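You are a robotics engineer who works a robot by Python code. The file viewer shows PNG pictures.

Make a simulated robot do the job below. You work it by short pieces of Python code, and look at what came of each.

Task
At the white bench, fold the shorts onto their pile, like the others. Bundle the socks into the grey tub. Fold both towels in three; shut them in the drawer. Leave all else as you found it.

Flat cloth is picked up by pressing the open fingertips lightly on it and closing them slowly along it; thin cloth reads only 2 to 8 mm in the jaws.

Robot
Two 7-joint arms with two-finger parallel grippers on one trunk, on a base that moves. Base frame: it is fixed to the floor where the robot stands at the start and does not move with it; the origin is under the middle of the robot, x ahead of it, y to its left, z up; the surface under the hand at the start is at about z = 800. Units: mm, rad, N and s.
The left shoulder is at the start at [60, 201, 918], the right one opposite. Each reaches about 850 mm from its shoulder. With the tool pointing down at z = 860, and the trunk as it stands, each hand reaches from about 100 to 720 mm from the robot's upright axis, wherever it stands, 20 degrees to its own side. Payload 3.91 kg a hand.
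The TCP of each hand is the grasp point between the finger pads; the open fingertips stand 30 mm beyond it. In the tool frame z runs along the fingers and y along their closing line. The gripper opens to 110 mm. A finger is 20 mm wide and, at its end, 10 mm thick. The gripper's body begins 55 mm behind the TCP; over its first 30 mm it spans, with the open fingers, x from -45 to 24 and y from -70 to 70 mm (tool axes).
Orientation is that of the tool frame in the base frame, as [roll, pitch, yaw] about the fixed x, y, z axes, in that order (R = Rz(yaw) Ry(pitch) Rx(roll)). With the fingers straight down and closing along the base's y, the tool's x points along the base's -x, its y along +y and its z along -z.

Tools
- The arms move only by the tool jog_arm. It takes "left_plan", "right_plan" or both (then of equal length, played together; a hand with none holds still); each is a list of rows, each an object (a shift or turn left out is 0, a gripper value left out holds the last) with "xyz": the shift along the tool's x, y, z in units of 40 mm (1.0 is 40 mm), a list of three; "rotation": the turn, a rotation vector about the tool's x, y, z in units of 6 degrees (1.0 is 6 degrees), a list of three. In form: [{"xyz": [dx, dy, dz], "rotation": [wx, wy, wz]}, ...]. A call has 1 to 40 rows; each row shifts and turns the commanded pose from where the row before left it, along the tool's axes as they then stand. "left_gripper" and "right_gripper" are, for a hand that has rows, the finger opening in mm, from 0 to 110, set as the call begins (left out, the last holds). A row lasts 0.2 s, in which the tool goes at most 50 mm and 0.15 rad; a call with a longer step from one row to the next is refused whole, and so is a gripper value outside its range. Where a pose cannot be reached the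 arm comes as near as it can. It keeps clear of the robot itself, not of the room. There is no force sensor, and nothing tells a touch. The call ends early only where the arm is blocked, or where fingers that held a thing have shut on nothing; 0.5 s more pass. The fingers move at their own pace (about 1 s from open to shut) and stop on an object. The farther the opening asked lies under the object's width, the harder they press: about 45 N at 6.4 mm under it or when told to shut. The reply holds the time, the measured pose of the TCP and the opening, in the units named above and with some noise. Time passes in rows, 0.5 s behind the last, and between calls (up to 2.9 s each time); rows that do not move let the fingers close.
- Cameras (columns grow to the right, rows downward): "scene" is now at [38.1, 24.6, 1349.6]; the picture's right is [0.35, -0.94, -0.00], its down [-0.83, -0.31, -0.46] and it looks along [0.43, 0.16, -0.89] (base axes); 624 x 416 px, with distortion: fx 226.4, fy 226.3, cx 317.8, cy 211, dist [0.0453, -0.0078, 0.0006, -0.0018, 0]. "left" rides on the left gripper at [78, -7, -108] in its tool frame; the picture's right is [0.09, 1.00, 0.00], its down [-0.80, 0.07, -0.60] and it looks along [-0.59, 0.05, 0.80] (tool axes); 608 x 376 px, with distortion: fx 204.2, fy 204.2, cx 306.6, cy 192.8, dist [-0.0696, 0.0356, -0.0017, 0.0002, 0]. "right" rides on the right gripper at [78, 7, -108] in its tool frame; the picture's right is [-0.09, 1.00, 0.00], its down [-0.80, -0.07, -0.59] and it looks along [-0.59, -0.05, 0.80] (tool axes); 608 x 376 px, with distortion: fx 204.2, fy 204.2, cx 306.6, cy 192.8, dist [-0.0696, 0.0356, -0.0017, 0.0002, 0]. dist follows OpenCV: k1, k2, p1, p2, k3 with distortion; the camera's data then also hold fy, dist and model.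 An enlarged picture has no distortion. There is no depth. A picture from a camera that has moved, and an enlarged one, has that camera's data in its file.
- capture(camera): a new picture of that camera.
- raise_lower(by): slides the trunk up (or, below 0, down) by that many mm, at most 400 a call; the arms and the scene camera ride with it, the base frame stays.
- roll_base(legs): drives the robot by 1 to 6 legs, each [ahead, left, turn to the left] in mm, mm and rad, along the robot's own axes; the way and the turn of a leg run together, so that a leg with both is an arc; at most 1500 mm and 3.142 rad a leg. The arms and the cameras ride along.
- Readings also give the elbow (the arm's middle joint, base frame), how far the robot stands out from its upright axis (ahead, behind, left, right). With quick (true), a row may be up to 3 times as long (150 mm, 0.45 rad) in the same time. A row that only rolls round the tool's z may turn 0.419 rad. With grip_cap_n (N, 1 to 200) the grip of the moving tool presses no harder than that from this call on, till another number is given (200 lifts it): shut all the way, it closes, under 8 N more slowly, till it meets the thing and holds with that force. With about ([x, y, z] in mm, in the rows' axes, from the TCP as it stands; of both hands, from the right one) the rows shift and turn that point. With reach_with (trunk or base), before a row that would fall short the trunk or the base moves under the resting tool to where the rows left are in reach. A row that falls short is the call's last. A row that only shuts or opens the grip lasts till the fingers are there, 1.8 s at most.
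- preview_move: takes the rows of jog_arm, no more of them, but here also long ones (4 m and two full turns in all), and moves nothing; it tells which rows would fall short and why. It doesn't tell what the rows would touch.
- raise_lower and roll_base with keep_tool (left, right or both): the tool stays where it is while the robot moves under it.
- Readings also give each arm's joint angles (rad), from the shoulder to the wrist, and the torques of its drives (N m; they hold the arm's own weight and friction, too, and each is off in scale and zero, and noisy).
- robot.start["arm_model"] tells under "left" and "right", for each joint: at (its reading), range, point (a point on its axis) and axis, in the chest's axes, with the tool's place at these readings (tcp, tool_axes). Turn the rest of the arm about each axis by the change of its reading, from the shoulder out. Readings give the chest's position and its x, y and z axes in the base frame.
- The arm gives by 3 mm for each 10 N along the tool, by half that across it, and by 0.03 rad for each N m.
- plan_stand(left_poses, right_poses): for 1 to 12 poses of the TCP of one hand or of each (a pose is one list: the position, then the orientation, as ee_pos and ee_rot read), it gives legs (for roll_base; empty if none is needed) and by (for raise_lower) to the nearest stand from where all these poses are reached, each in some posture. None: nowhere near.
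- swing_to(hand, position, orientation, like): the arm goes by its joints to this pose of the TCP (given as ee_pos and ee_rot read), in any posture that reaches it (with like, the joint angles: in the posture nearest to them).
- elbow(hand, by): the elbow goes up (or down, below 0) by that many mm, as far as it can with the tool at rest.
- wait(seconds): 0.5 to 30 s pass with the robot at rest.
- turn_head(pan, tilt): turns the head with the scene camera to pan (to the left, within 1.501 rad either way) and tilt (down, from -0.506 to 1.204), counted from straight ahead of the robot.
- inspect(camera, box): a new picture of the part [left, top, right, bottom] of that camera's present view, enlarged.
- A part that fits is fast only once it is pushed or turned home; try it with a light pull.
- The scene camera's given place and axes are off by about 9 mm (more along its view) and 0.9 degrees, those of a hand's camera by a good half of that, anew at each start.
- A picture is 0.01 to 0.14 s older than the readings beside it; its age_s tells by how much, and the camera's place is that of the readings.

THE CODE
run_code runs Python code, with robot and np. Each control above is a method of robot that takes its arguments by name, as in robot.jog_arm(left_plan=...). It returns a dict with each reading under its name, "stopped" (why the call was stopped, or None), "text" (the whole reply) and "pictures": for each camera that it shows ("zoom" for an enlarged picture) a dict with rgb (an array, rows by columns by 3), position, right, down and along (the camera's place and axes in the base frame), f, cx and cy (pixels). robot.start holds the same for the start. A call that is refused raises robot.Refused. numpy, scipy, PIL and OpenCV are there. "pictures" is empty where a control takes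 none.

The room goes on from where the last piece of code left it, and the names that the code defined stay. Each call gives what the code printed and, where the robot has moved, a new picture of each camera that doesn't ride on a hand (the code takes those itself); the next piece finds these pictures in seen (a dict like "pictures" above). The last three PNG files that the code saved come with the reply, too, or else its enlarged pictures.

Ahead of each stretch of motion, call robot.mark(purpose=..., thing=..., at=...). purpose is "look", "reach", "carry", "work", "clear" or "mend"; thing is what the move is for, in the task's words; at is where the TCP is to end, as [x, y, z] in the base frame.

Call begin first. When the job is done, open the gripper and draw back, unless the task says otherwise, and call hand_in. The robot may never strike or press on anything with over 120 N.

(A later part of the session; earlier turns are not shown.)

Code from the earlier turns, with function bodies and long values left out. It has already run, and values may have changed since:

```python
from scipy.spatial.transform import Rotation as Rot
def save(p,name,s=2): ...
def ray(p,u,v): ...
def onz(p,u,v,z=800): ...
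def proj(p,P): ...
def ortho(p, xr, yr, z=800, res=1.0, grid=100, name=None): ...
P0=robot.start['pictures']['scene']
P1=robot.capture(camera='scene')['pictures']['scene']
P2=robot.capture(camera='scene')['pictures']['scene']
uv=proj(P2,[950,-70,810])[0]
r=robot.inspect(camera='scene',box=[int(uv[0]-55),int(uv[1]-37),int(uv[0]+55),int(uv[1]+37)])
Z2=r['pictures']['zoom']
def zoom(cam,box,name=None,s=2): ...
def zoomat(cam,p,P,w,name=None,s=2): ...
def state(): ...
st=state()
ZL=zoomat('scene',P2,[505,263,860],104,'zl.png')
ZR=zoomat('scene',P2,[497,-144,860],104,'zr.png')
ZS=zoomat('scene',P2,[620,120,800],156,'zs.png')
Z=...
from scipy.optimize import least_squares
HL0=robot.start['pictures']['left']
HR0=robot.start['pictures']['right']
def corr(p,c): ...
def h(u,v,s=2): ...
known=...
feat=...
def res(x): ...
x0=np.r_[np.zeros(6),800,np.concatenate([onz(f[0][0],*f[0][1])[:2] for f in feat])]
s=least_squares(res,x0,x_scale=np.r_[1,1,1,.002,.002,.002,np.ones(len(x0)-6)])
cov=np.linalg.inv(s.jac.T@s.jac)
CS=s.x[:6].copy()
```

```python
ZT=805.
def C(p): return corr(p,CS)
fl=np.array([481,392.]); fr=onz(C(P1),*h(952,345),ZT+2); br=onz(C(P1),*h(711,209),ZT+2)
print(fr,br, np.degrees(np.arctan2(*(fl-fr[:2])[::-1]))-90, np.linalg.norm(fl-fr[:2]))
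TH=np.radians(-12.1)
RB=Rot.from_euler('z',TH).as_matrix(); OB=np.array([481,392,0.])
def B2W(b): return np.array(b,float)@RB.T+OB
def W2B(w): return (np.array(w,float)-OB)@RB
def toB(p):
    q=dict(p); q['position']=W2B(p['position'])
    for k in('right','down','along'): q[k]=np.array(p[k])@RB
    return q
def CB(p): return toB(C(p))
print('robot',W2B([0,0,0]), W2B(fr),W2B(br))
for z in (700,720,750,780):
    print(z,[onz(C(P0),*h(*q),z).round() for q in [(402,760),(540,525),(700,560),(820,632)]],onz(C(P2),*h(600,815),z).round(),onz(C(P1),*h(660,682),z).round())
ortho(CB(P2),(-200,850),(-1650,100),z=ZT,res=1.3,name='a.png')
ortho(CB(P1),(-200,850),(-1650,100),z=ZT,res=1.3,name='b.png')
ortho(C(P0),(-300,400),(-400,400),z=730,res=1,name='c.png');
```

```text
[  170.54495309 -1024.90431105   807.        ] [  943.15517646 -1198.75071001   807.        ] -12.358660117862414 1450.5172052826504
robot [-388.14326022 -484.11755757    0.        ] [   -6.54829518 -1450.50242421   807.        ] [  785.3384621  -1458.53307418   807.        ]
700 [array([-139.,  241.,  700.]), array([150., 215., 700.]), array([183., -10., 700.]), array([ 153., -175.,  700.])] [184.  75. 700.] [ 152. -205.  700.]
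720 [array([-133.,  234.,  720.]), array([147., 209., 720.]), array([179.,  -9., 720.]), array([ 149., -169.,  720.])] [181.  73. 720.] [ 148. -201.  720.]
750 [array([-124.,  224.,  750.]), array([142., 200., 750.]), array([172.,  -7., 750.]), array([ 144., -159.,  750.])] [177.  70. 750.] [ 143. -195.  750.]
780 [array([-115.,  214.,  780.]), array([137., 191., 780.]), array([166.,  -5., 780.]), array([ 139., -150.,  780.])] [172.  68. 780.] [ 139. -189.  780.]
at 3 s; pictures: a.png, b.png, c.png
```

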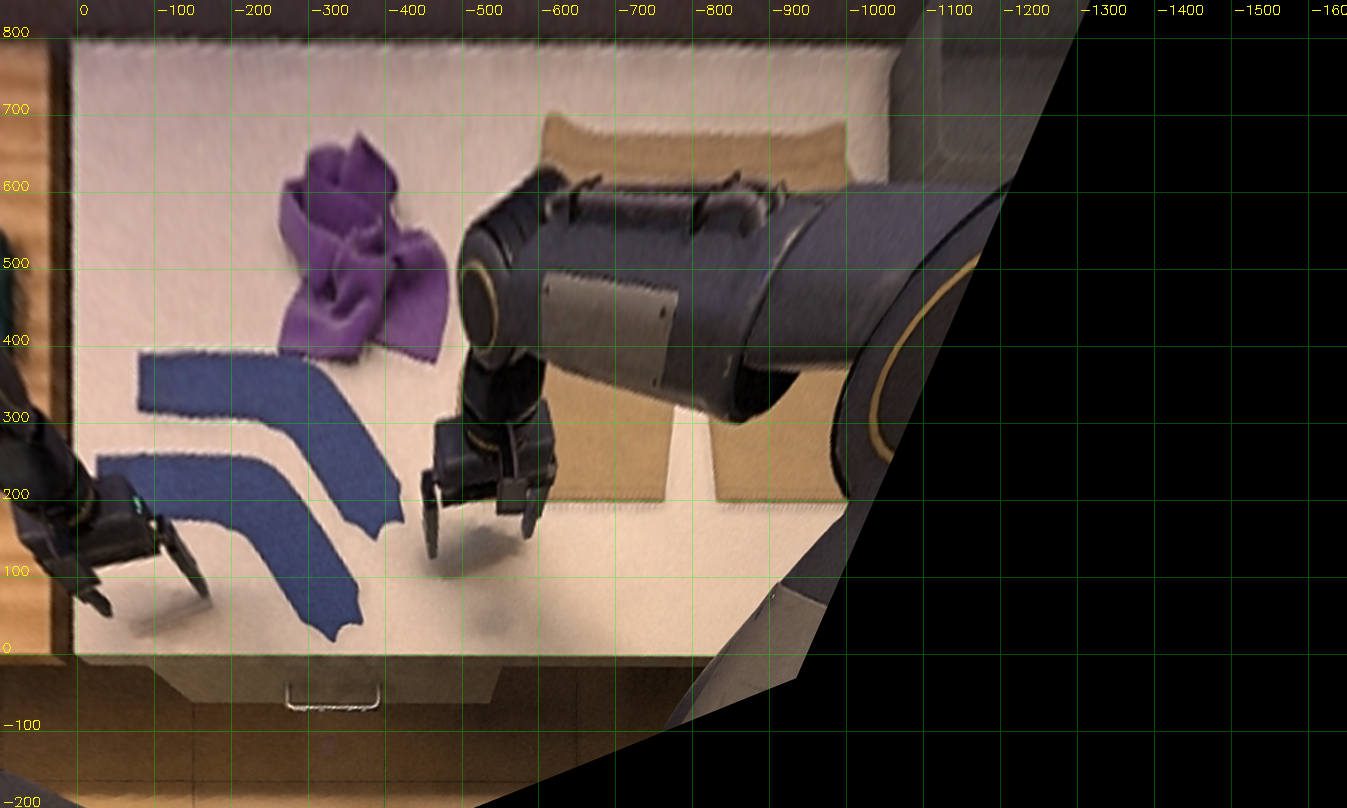

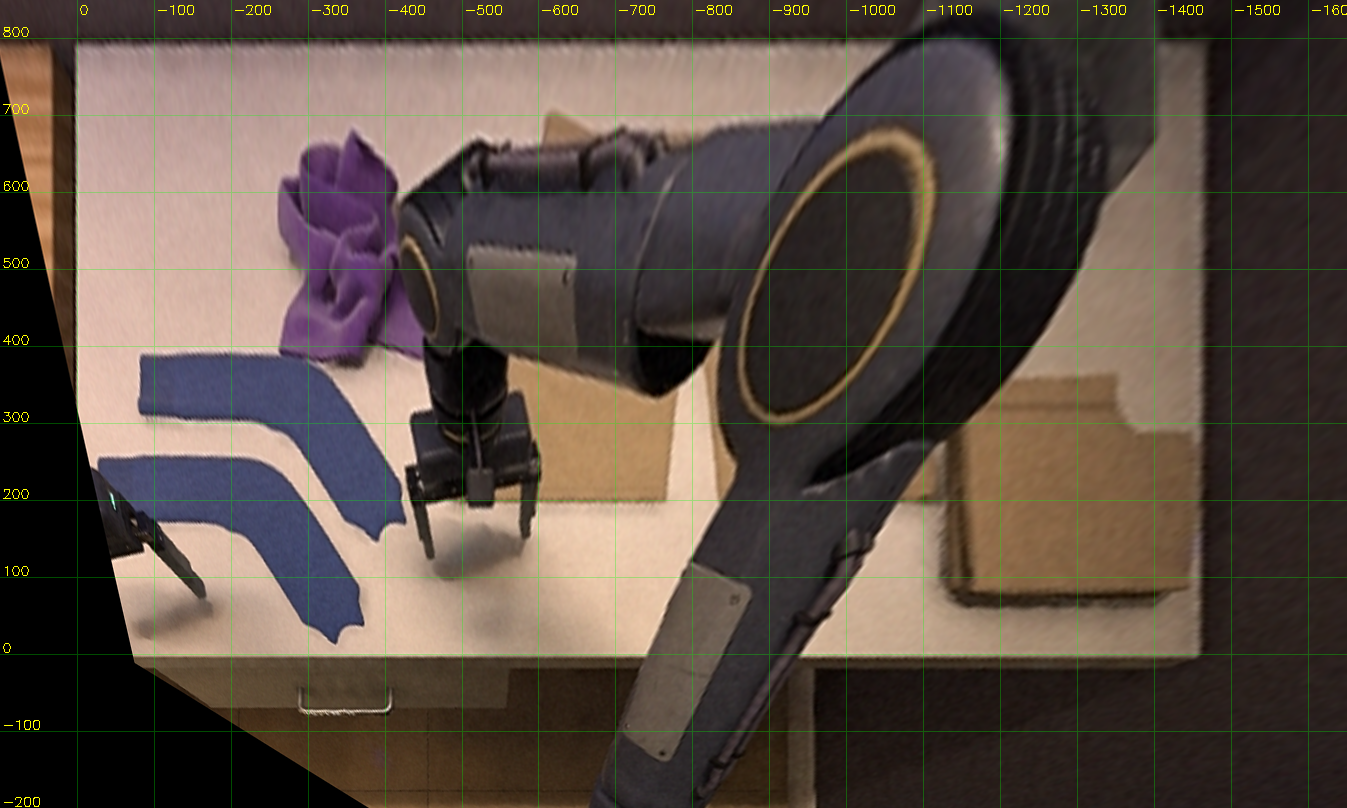

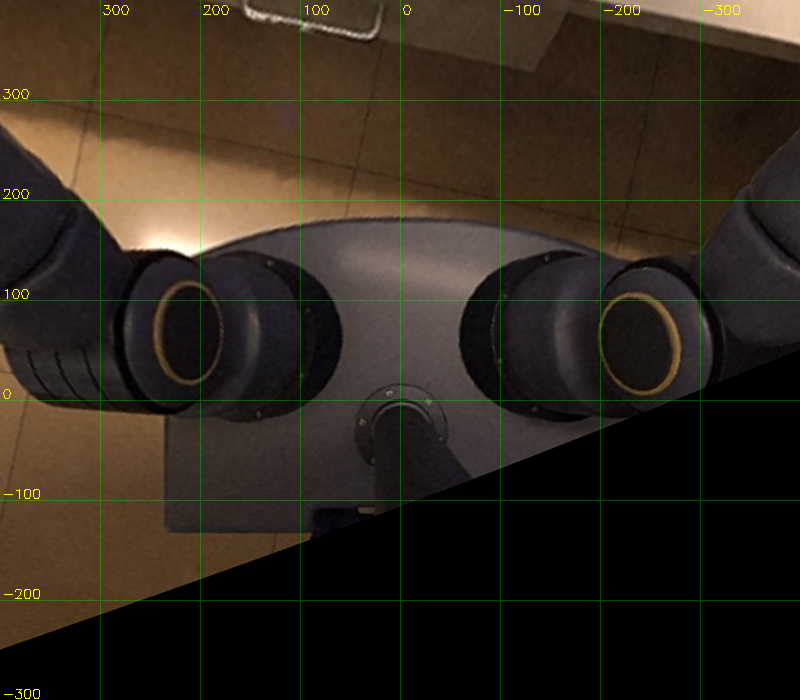

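```python
LAST={}
def upd(r):
    global LAST
    if 'left_ee_pos' in r: LAST=r
    return r
def brief(r):
    upd(r)
    print('t',r['time'],'stopped',r['stopped'])
    for s in('left','right'):
        p=W2B(r[s+'_ee_pos']); R=RB.T@Rot.from_euler('xyz',r[s+'_ee_rot']).as_matrix()
        print(s,p.round(1),'z',R[:,2].round(2),'y',R[:,1].round(2),'w',r[s+'_width'],'elb',W2B(r[s+'_elbow']).round(),'q',r[s+'_joint angles'])
    b=r['robot x, y, heading']; print('base',W2B([b[0],b[1],0]).round(1)[:2],round(b[2]-TH,3),'chest z',r['chest position'][2],'out',r['stands out'])
def snap(cam='scene'):
    return robot.capture(camera=cam)['pictures'][cam]
robot.mark(purpose='look',thing='pile of shorts',at=[497,-144,957])
brief(robot.raise_lower(by=100))
upd(robot.turn_head(pan=-0.95,tilt=0.7))
P3=snap(); save(P3,'s.png')
ZP=zoomat('scene',P3,B2W([210,-1280,820]),110,'zp.png')
ortho(CB(ZP),(0,420),(-1500,-1050),z=830,res=0.5,grid=50,name='b.png');
```

```text
t 5.1 stopped None
left [  50.9 -119.8  960.8] z [-0. -0. -1.] y [-0.21  0.98  0.  ] w 110.2 elb [-233. -145. 1298.] q [-0.028, 0.503, -0.066, 1.517, -0.351, 1.14, 0.124]
right [ 128.3 -520.7  955.7] z [-0. -0. -1.] y [-0.21  0.98 -0.  ] w 110.2 elb [ -94. -698. 1294.] q [-0.155, 0.579, 0.11, 1.564, -0.443, 1.133, 0.469]
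base [-388.2 -482.2] 0.211 chest z 1018.5 out [550.0, 290.0, 360.0, 340.0]
at 7 s; pictures: scene, s.png, zp.png, b.png
```

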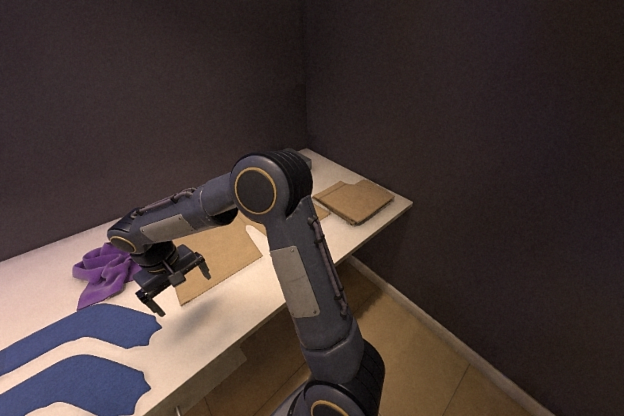

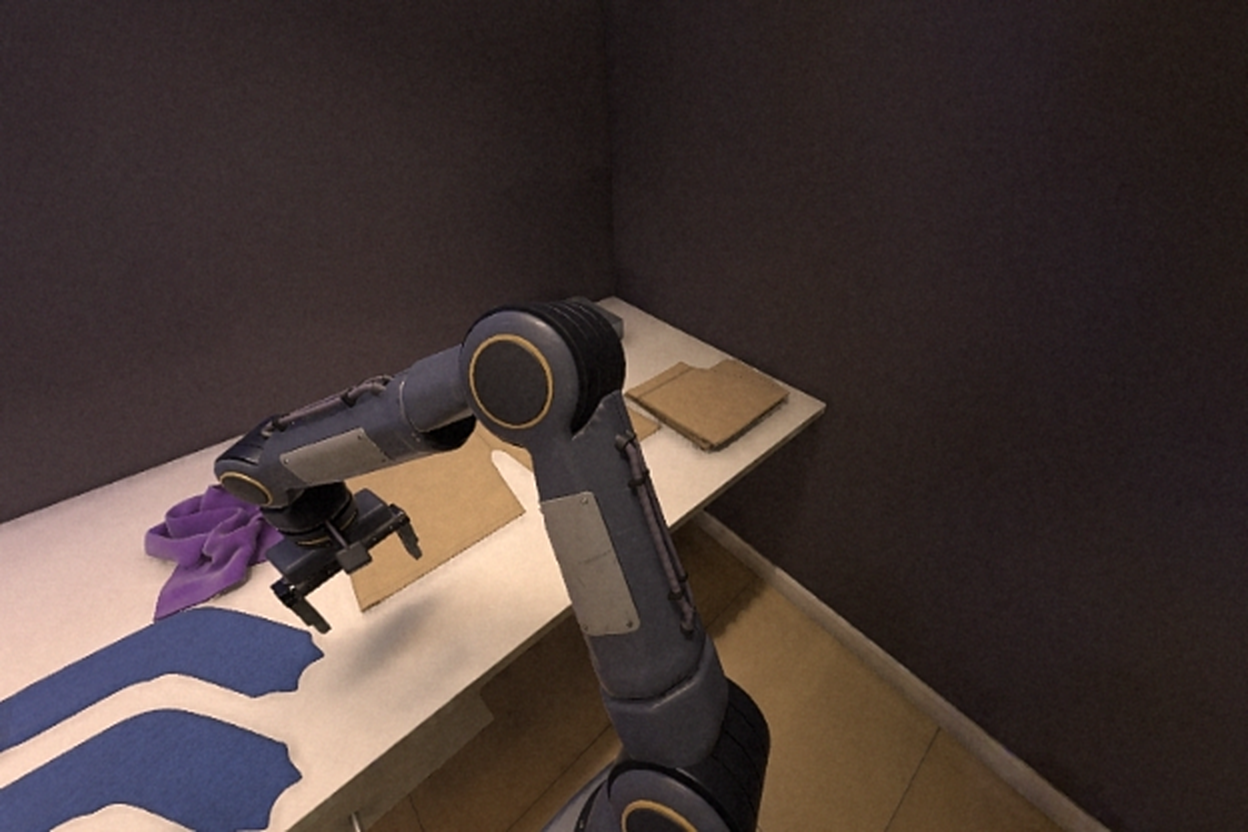

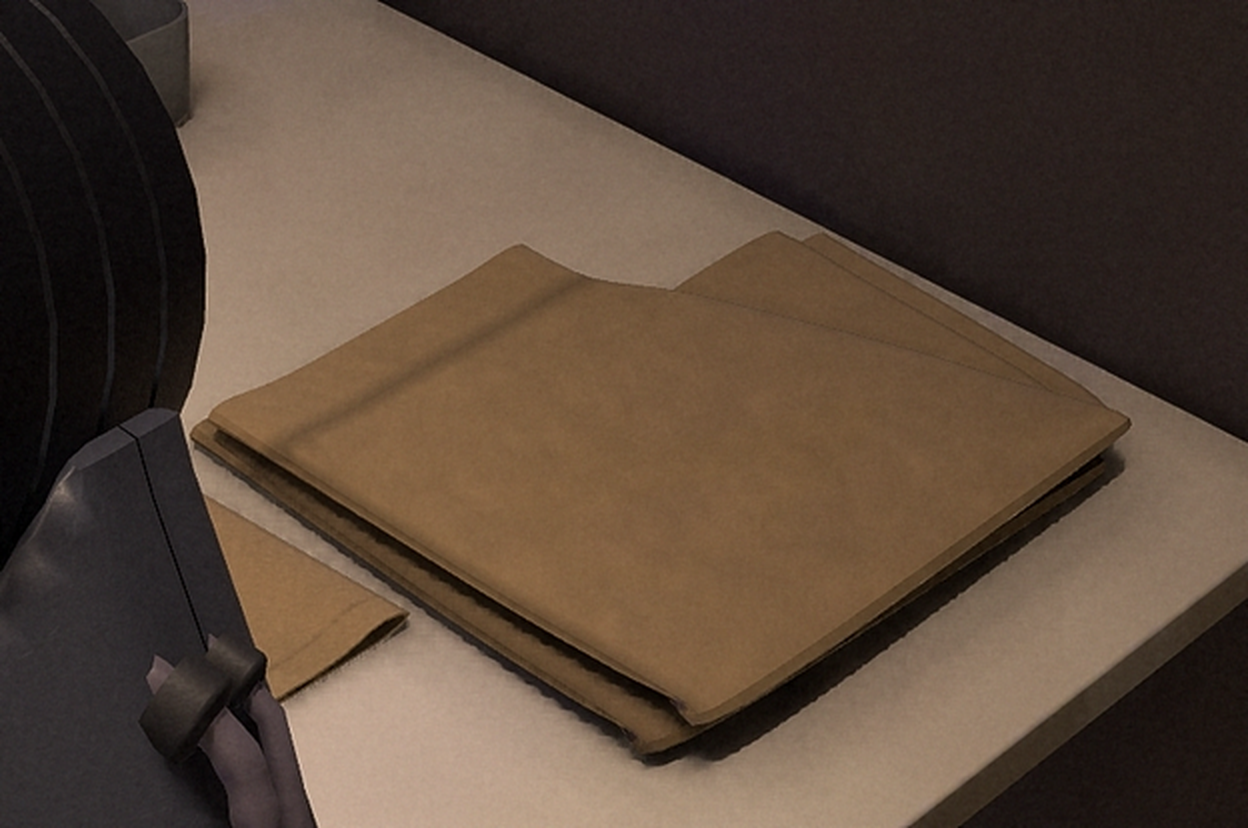

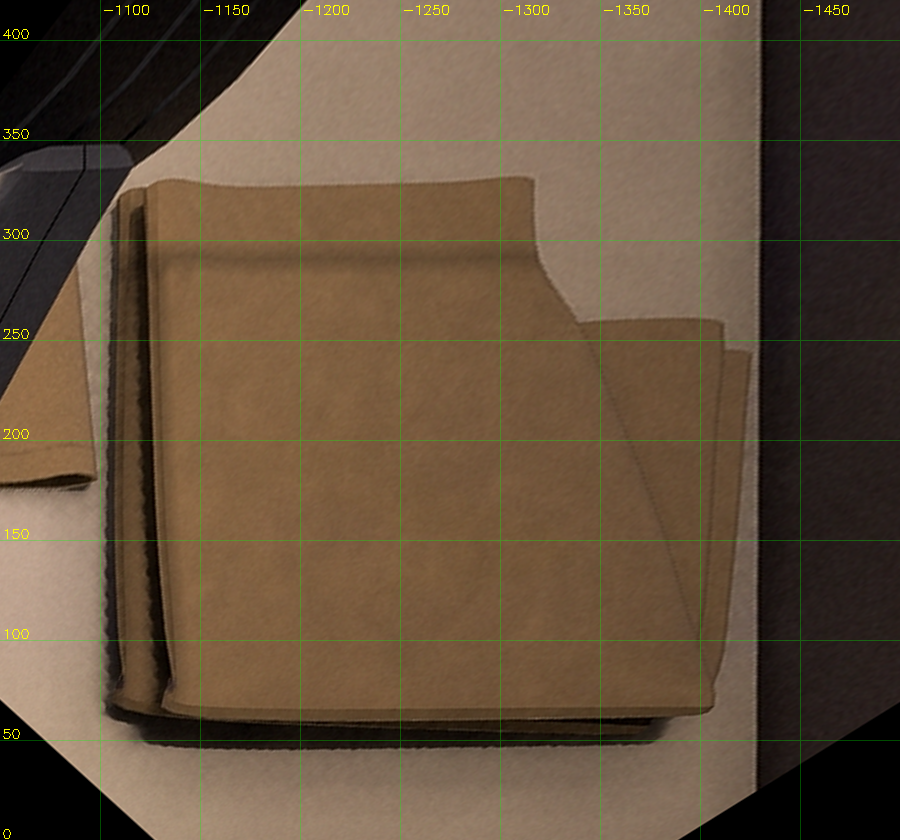

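```python
def basepose():
    b=LAST['robot x, y, heading']; p=W2B([b[0],b[1],0]); return np.array([p[0],p[1],b[2]-TH])
def leg_to(U,V,hd=0.0,frm=None):
    b=basepose() if frm is None else frm; t=hd-b[2]
    d=Rot.from_euler('z',-b[2]).as_matrix()[:2,:2]@np.array([U-b[0],V-b[1]])
    if abs(t)>1e-6:
        M=np.array([[np.sin(t)/t,-(1-np.cos(t))/t],[(1-np.cos(t))/t,np.sin(t)/t]]); d=np.linalg.solve(M,d)
    return [float(d[0]),float(d[1]),float(t)]
def mark(purpose,thing,atB):
    robot.mark(purpose=purpose,thing=thing,at=[float(round(x)) for x in B2W(atB)])
lg=leg_to(-245,-790); print(lg)
mark('reach','shorts',[252,-934,957])
brief(robot.roll_base(legs=[lg]))
upd(robot.turn_head(pan=0.0,tilt=0.9))
P4=snap(); save(P4,'s.png')
ortho(CB(P4),(-100,850),(-1500,0),z=ZT,res=1.2,name='a.png');
```

```text
[110.21373421321579, -321.7842121621964, -0.21118483949131386]
t 9.4 stopped None
left [ 260.6 -526.6  961.7] z [-0. -0. -1.] y [ 0.  1. -0.] w 110.2 elb [ -22. -492. 1299.] q [-0.03, 0.503, -0.066, 1.515, -0.351, 1.141, 0.124]
right [ 251.6 -934.3  956.3] z [-0. -0. -1.] y [ 0.  1. -0.] w 110.2 elb [   -4. -1061.  1295.] q [-0.157, 0.578, 0.11, 1.564, -0.443, 1.133, 0.468]
base [-243.7 -793.1] 0.0 chest z 1018.5 out [550.0, 290.0, 360.0, 340.0]
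at 11 s; pictures: scene, s.png, a.png
```

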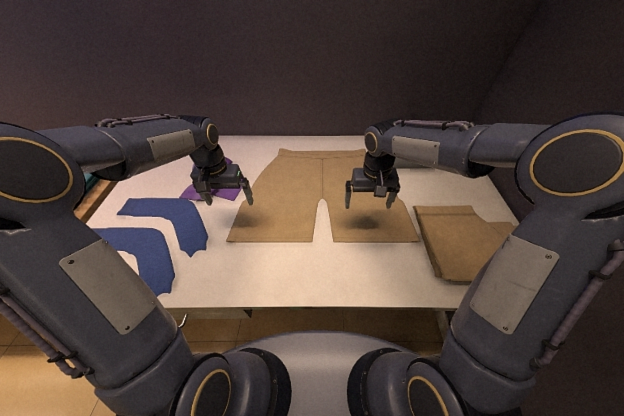

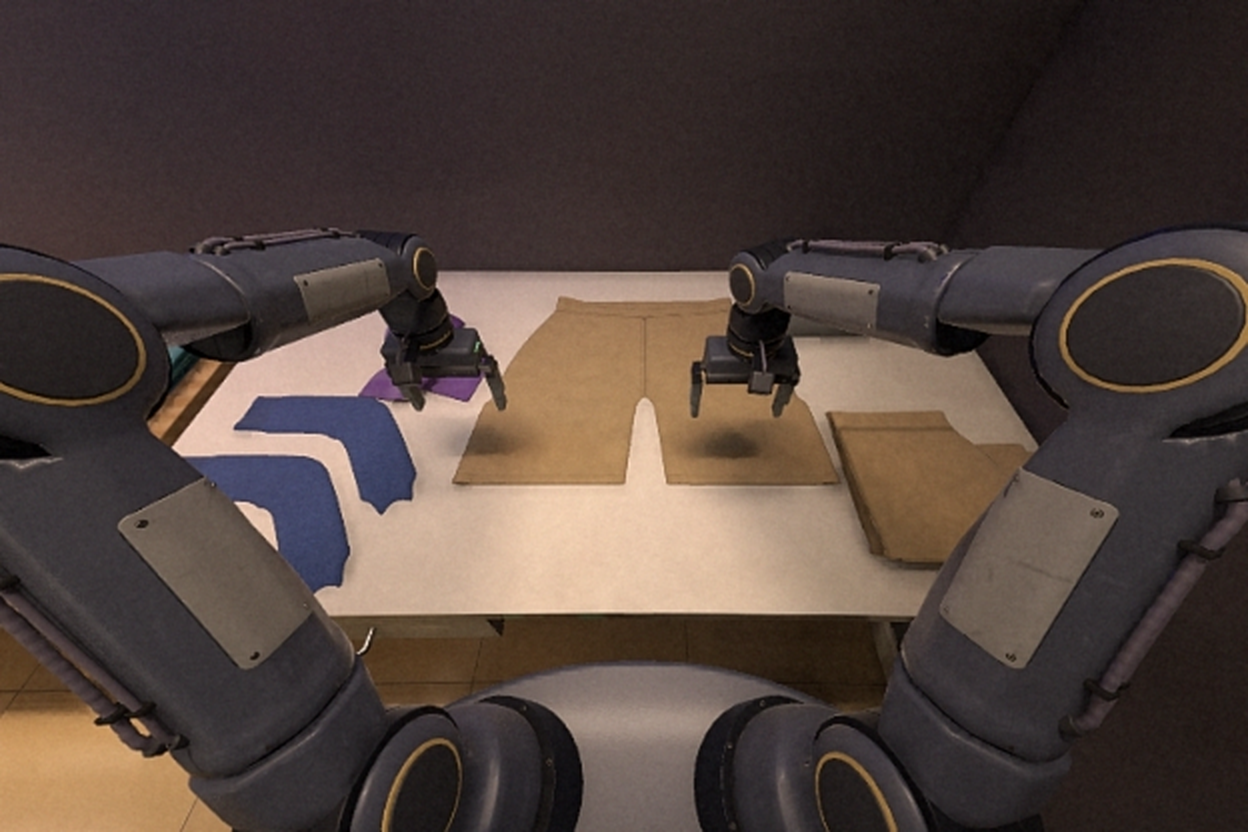

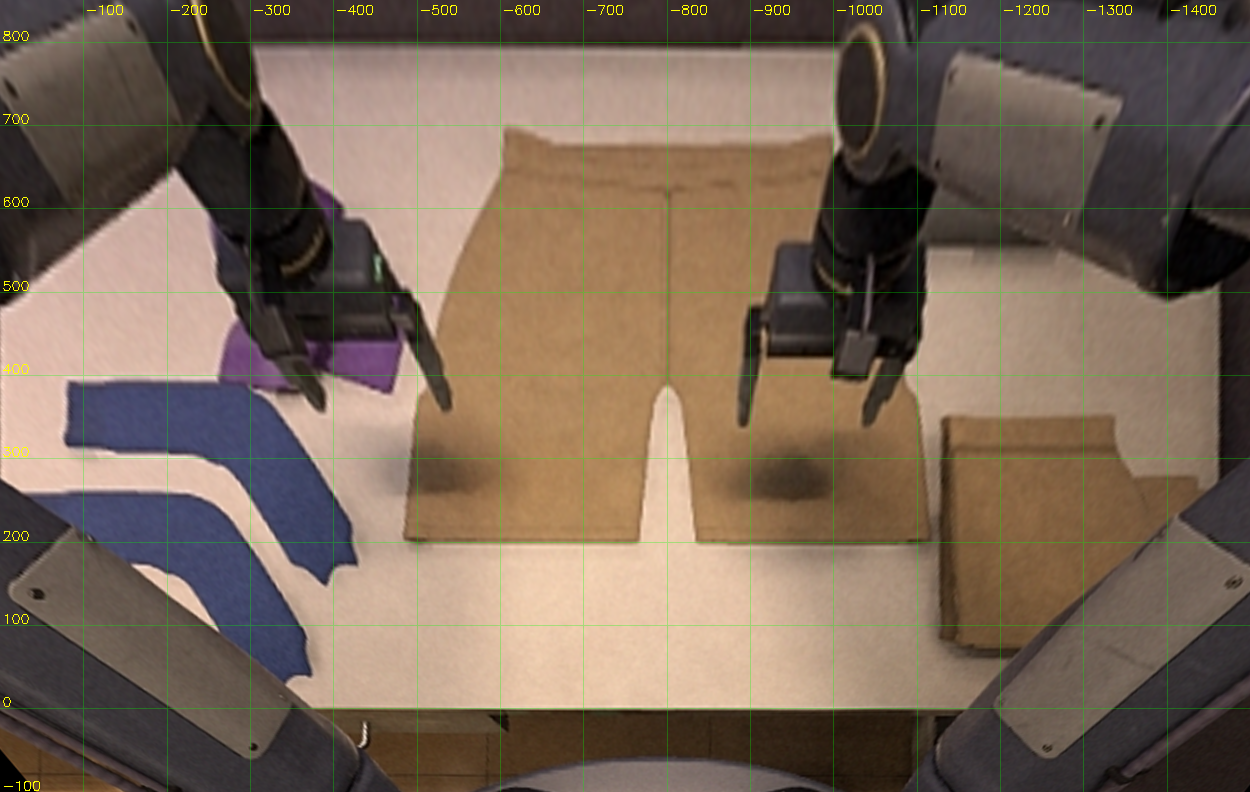

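```python
from scipy.spatial.transform import Slerp
from scipy.interpolate import PchipInterpolator
RD0=np.diag([-1.,1,-1])
def RT(yaw=0,tilt=0,roll=0):
    # yaw about vertical (deg); tilt: fingers lean toward the hand's forward (about closing axis); roll: about tool x
    return Rot.from_euler('z',yaw,degrees=True).as_matrix()@RD0@Rot.from_euler('y',-tilt,degrees=True).as_matrix()@Rot.from_euler('x',roll,degrees=True).as_matrix()
print(RT(0,30)[:,2])
def meas(s,r=None):
    r=r or LAST
    return (W2B(r[s+'_ee_pos']),RB.T@Rot.from_euler('xyz',r[s+'_ee_rot']).as_matrix())
CMD={s:meas(s) for s in('left','right')}
def sync(*hs):
    for s in hs or ('left','right'): CMD[s]=meas(s)
def rows_from(start,poses):
    p,R=start; out=[]
    for q,S in poses:
        out.append({'xyz':[float(x) for x in R.T@(np.array(q)-p)/40],'rotation':[float(x) for x in np.degrees(Rot.from_matrix(R.T@S).as_rotvec())/6]})
        p,R=np.array(q,float),S
    return out
def curve(start,keys,N=400):
    P=[np.array(start[0],float)]; Rs=[start[1]]
    for k in keys:
        if isinstance(k,tuple): P.append(np.array(k[0],float)); Rs.append(k[1])
        else: P.append(np.array(k,float)); Rs.append(Rs[-1])
    P=np.array(P); RR=Rot.from_matrix(np.array(Rs))
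    d=np.maximum(np.linalg.norm(np.diff(P,axis=0),axis=1),(RR[:-1].inv()*RR[1:]).magnitude()*333)+1e-3
    t=np.r_[0,np.cumsum(d)]
    f=PchipInterpolator(t,P) ; sl=Slerp(t,RR)
    tt=np.linspace(0,t[-1],N); PP=f(tt); RS=sl(np.clip(tt,0,t[-1]))
    dd=np.maximum(np.linalg.norm(np.diff(PP,axis=0),axis=1),(RS[:-1].inv()*RS[1:]).magnitude()*333)+1e-9
    ss=np.r_[0,np.cumsum(dd)]
    def at(a):
        x=float(np.clip(np.interp(a*ss[-1],ss,tt),0,t[-1])); return (f(x),sl(x).as_matrix())
    return at,ss[-1]
def profile(L,step):
    n=max(1,int(np.ceil(L/step)))
    if n<=2: w=np.ones(n+ (1 if L>8 else 0))
    else: w=np.r_[0.5,np.ones(n-1),0.6,0.3]
    return np.cumsum(w)/w.sum()
def plan(left=None,right=None,step=42):
    cv={s:curve(CMD[s],k) for s,k in(('left',left),('right',right)) if k}
    a=profile(max(c[1] for c in cv.values()),step)
    return {s:[c[0](x) for x in a] for s,c in cv.items()}
def play(ps,lg=None,rg=None,quiet=False,**kw):
    n=len(next(iter(ps.values()))); r=None
    for i in range(0,n,40):
        args=dict(kw)
        for s,g in(('left',lg),('right',rg)):
            if s in ps:
                args[s+'_plan']=rows_from(CMD[s],ps[s][i:i+40])
                if g is not None and i==0: args[s+'_gripper']=float(g)
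        r=upd(robot.jog_arm(**args))
        for s in ps: CMD[s]=(np.array(ps[s][i:i+40][-1][0],float),ps[s][i:i+40][-1][1])
        if r['stopped']: print('STOPPED',r['stopped']); print(r['text'][:600]); break
    if not quiet:
        for s in ps:
            p,R=meas(s); print(s,p.round(1),'err',(p-CMD[s][0]).round(1),'rot',np.degrees(Rot.from_matrix(R@CMD[s][1].T).as_rotvec()).round(1),'w',r[s+'_width'],'elb',W2B(r[s+'_elbow']).round(),'tq',r[s+'_joint torques'][:4])
        print('t',r['time'],'chest z',r['chest position'][2])
    return r
def move(left=None,right=None,step=42,**kw): return play(plan(left,right,step),**kw)
def prev(ps):
    args={s+'_plan':rows_from(CMD[s],ps[s]) for s in ps}
    r=robot.preview_move(**args); print(r['text'][:900]); return r
def grip(lg=None,rg=None,n=1,**kw):
    ps={s:[CMD[s]]*n for s,g in(('left',lg),('right',rg)) if g is not None}
    return play(ps,lg=lg,rg=rg,**kw)
mark('reach','shorts',[240,-625,835])
move(left=[([245,-620,890],RT()),([240,-625,850],RT())],right=[([243,-970,890],RT()),([240,-975,850],RT())])
HL=snap('left');HR=snap('right'); save(HL,'l.png'); save(HR,'r.png')
```

```text
[ 0.5        0.        -0.8660254]
left [ 238.9 -625.6  850.7] err [-1.1 -0.6  0.7] rot [-0.   0.2 -0. ] w 110.2 elb [  31. -536. 1273.] tq [-5.53, -16.45, 2.91, -5.87]
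right [ 239.2 -975.4  851. ] err [-0.8 -0.4  1. ] rot [-0.   0.  -0.1] w 110.2 elb [   29. -1073.  1268.] tq [-4.57, -11.64, 3.65, -5.3]
t 13.4 chest z 1018.5
at 13 s; pictures: scene, l.png, r.png
```

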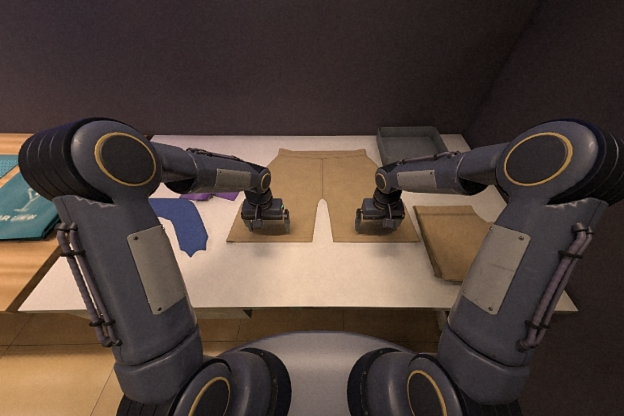

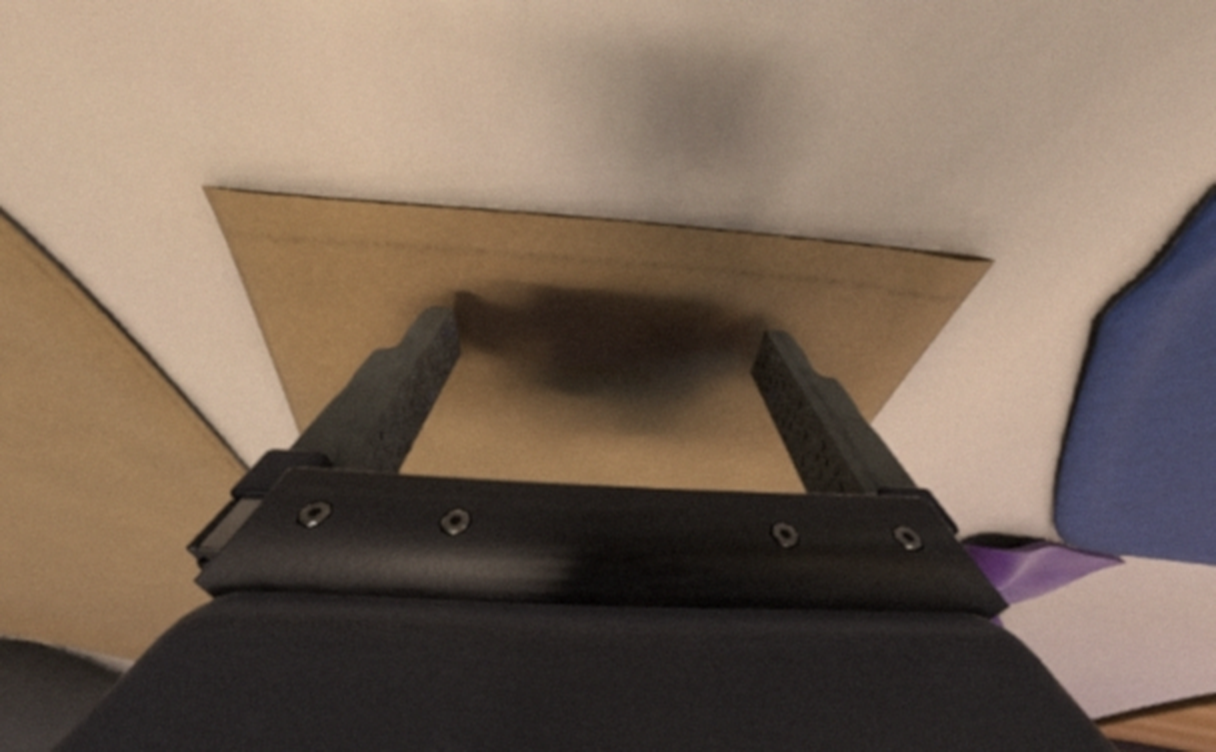

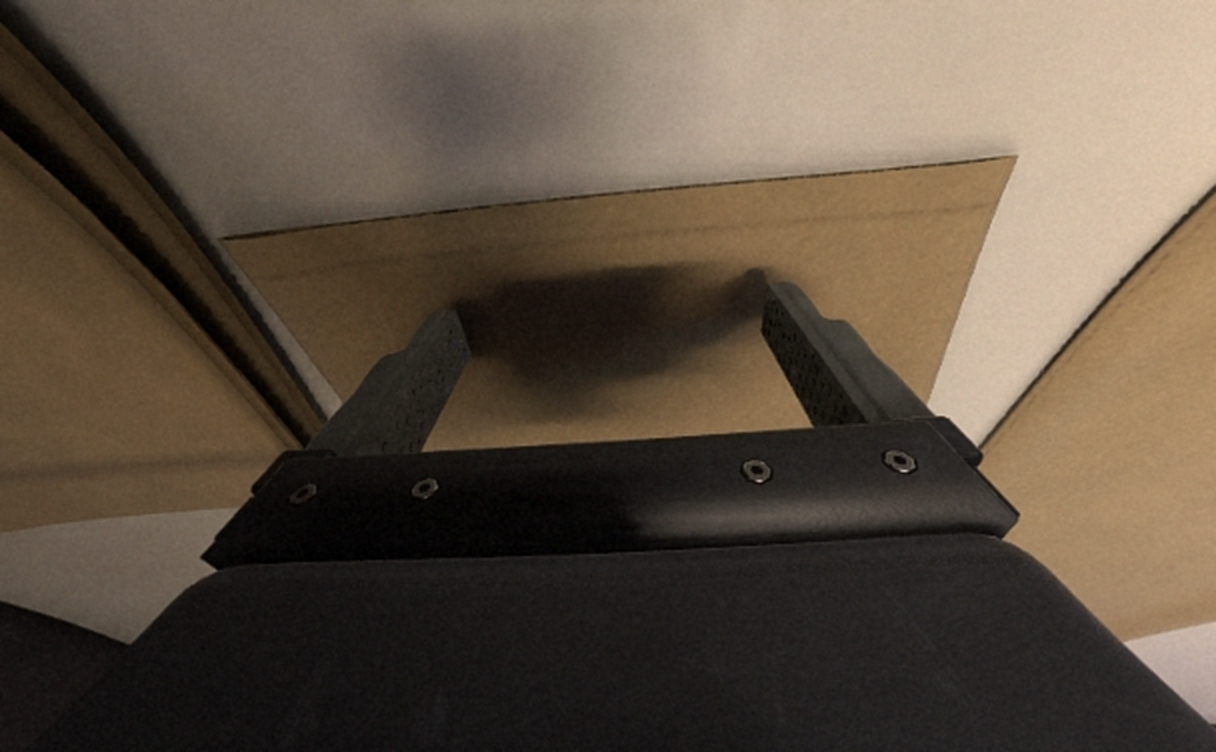

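```python
P5=snap()
ZT5=zoomat('scene',P5,B2W([640,-1160,830]),110,'z.png')
ZH=zoomat('scene',P5,B2W([250,-800,805]),210,'z2.png')
ortho(CB(ZH),(150,700),(-1150,-450),z=807,res=0.6,grid=50,name='a.png')
for z in (798,802,806,810):
    a=onz(toB(HL),*h(204,186),z);b=onz(toB(HL),*h(993,260),z);c=onz(toB(HR),*h(222,238),z);d=onz(toB(HR),*h(1017,156),z)
    print(z,b.round(),a.round(),d.round(),c.round(),np.linalg.norm(a-b).round(1),np.linalg.norm(c-d).round(1))
for H,s,pts in((HL,'left',[(455,308),(766,331)]),(HR,'right',[(456,311),(768,283)])):
    p,R=meas(s)
    print([(proj(toB(H),p+R@[9,y,30])[0]*2+.5).round() for y in(-55,55)],pts)
```

```text
798 [ 202. -471.  798.] [ 202. -780.  798.] [ 193. -830.  798.] [  194. -1128.   798.] 308.7 297.9
802 [ 201. -475.  802.] [ 201. -776.  802.] [ 192. -833.  802.] [  193. -1124.   802.] 301.0 290.4
806 [ 200. -479.  806.] [ 200. -773.  806.] [ 191. -837.  806.] [  193. -1120.   806.] 293.4 283.0
810 [ 199. -483.  810.] [ 199. -769.  810.] [ 191. -840.  810.] [  192. -1116.   810.] 285.8 275.6
[array([467., 302.]), array([757., 326.])] [(455, 308), (766, 331)]
[array([469., 326.]), array([763., 303.])] [(456, 311), (768, 283)]
at 13 s; pictures: z.png, z2.png, a.png
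```

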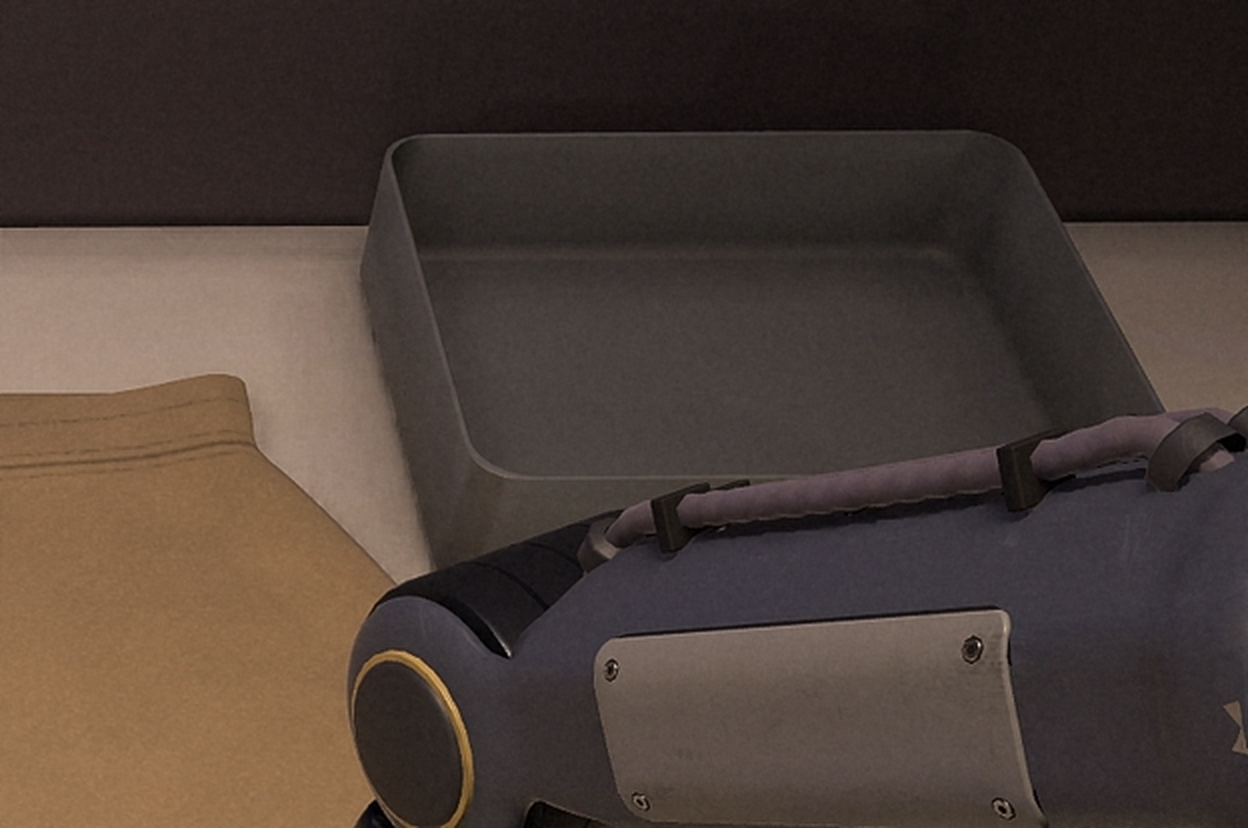

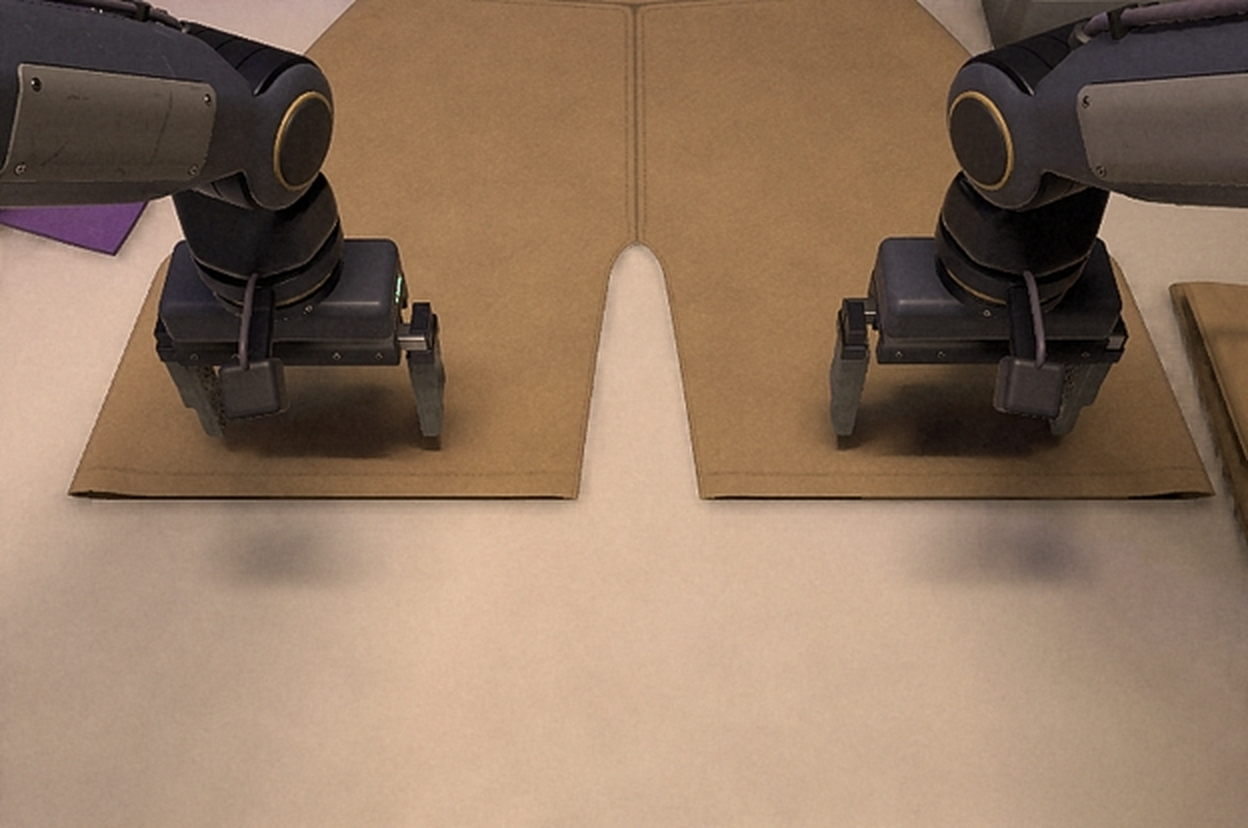

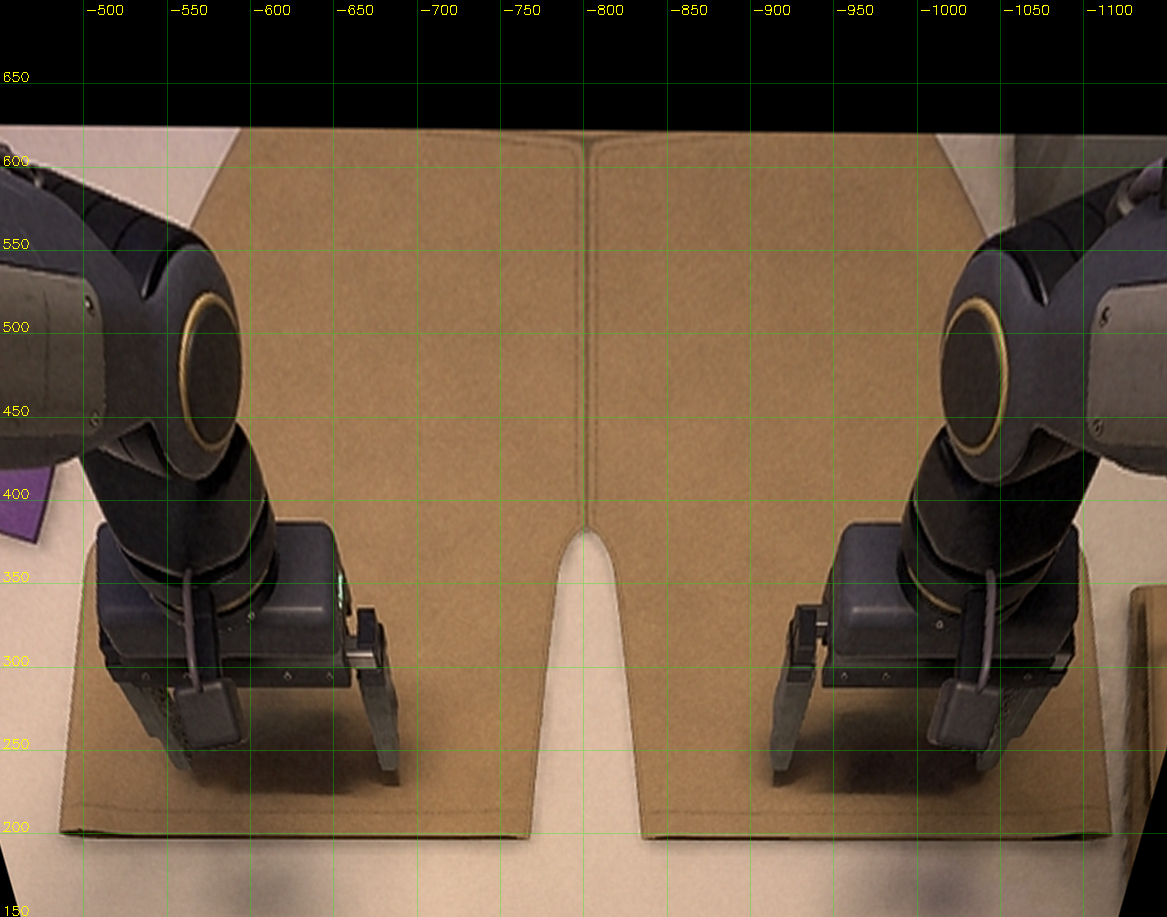

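```python
def down_to(z,hs=('left','right')):
    return play({s:[(np.r_[CMD[s][0][:2],z if np.isscalar(z) else z[s]],CMD[s][1])] for s in hs})
for z in (839,836,833):
    r=down_to(z)
    if all(meas(s)[0][2]-z>2.2 for s in('left','right')): break
```

```text
left [ 239.2 -626.1  839.3] err [-0.8 -1.1  0.3] rot [-0.   0.2 -0. ] w 110.2 elb [  38. -538. 1268.] tq [-5.51, -17.81, 2.7, -5.04]
right [ 239.1 -975.2  839.6] err [-0.9 -0.2  0.6] rot [-0.   0.1 -0.1] w 110.2 elb [   34. -1071.  1263.] tq [-4.62, -11.96, 3.5, -4.81]
t 14.1 chest z 1018.5
left [ 238.8 -625.9  836.6] err [-1.2 -0.9  0.6] rot [-0.   0.2 -0. ] w 110.2 elb [  39. -539. 1267.] tq [-5.89, -17.28, 2.54, -5.28]
right [ 238.9 -975.3  836.9] err [-1.1 -0.3  0.9] rot [-0.   0.1 -0.1] w 110.2 elb [   35. -1070.  1262.] tq [-4.44, -11.93, 3.34, -4.91]
t 14.5 chest z 1018.5
left [ 239.6 -625.1  834. ] err [-0.4 -0.1  1. ] rot [-0.   0.2 -0. ] w 110.2 elb [  40. -539. 1265.] tq [-5.86, -16.87, 2.7, -4.96]
right [ 239.5 -975.4  833.9] err [-0.5 -0.4  0.9] rot [-0.   0.  -0.1] w 110.2 elb [   37. -1071.  1260.] tq [-4.69, -11.53, 3.16, -4.5]
t 15.1 chest z 1018.5
at 15 s; pictures: scene
```

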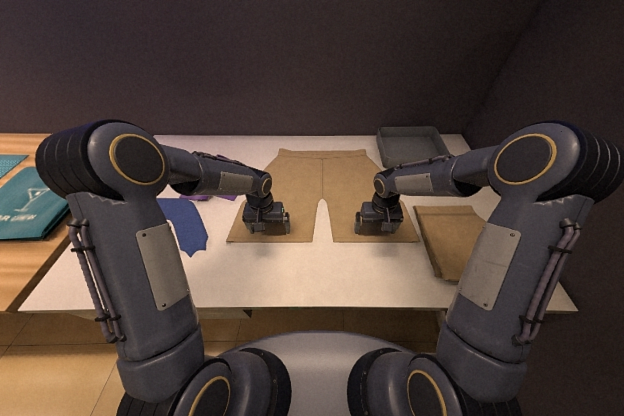

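```python
r=down_to(830)
a=zoom('left',[180,100,430,255],'l.png');a=zoom('right',[180,100,430,255],'r.png')
```

```text
left [ 239.6 -625.2  832.3] err [-0.4 -0.2  2.3] rot [-0.   0.1 -0. ] w 110.2 elb [  41. -539. 1265.] tq [-5.35, -15.35, 2.46, -4.59]
right [ 239.5 -975.4  832.8] err [-0.5 -0.4  2.8] rot [-0.  -0.1 -0.1] w 110.2 elb [   38. -1070.  1260.] tq [-3.69, -9.43, 3.14, -4.53]
t 15.6 chest z 1018.7
at 16 s; pictures: scene, l.png, r.png
```

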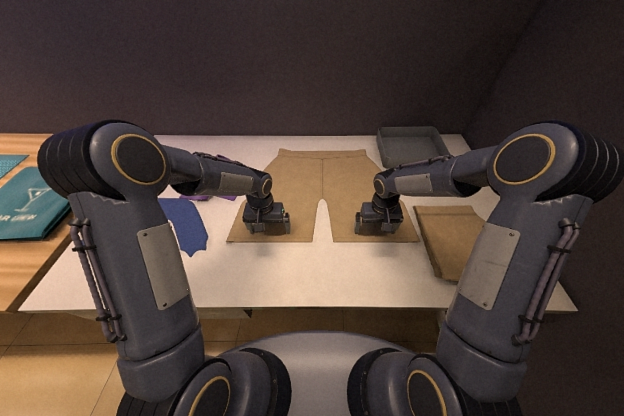

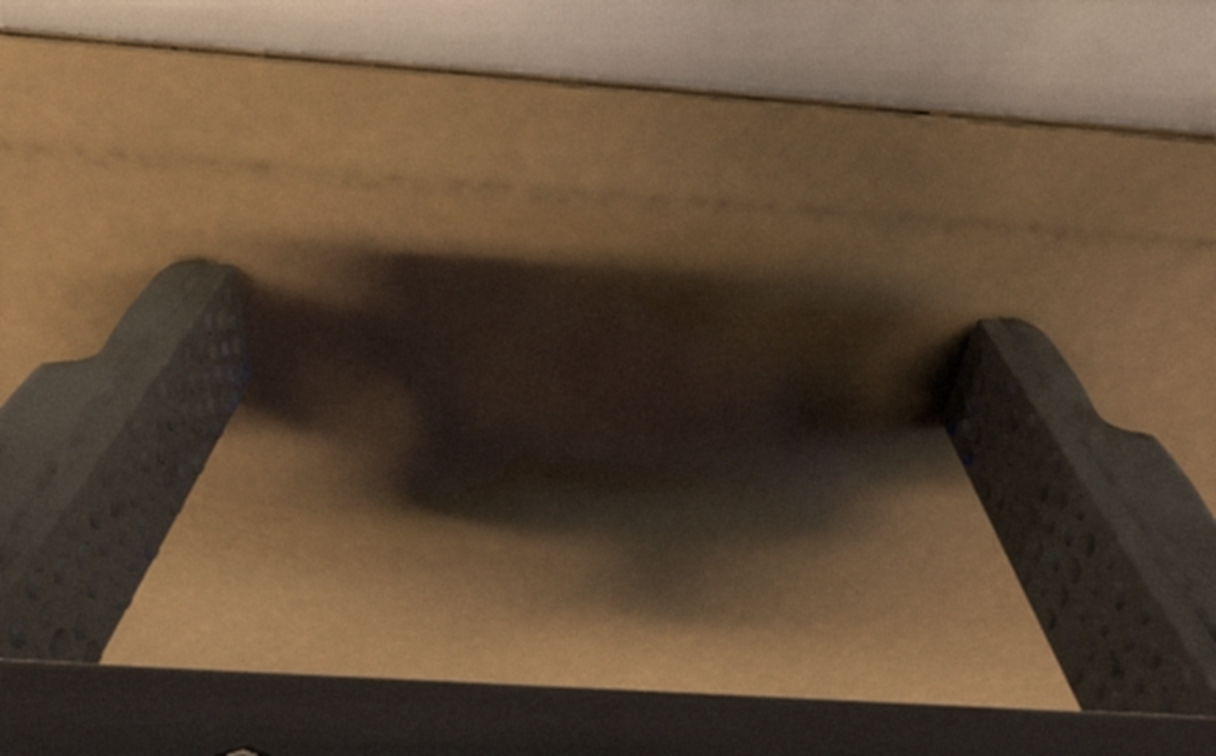

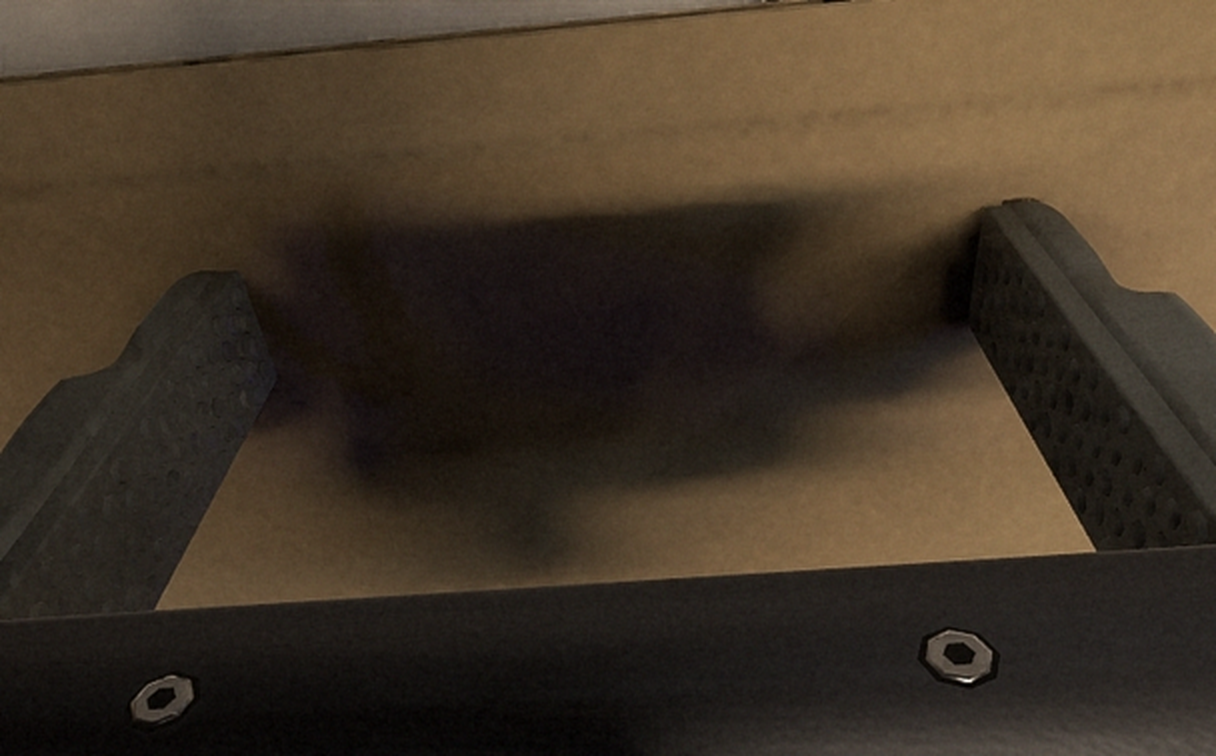

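```python
mark('work','shorts',[65,-610,830])
move(left=[[180,-618,830]],right=[[180,-968,830]],step=22)
P5=snap();ZH=zoomat('scene',P5,B2W([330,-800,805]),260,'z2.png')
```

```text
left [ 181.  -618.9  832.2] err [ 1.  -0.9  2.2] rot [-0.  -0.1 -0. ] w 110.2 elb [  12. -533. 1288.] tq [-4.12, -13.27, 1.66, -2.26]
right [ 180.3 -969.2  832.7] err [ 0.3 -1.2  2.7] rot [-0.  -0.2 -0.1] w 110.2 elb [   10. -1069.  1283.] tq [-3.01, -8.77, 3.01, -2.86]
t 16.9 chest z 1018.5
at 17 s; pictures: scene, z2.png
```

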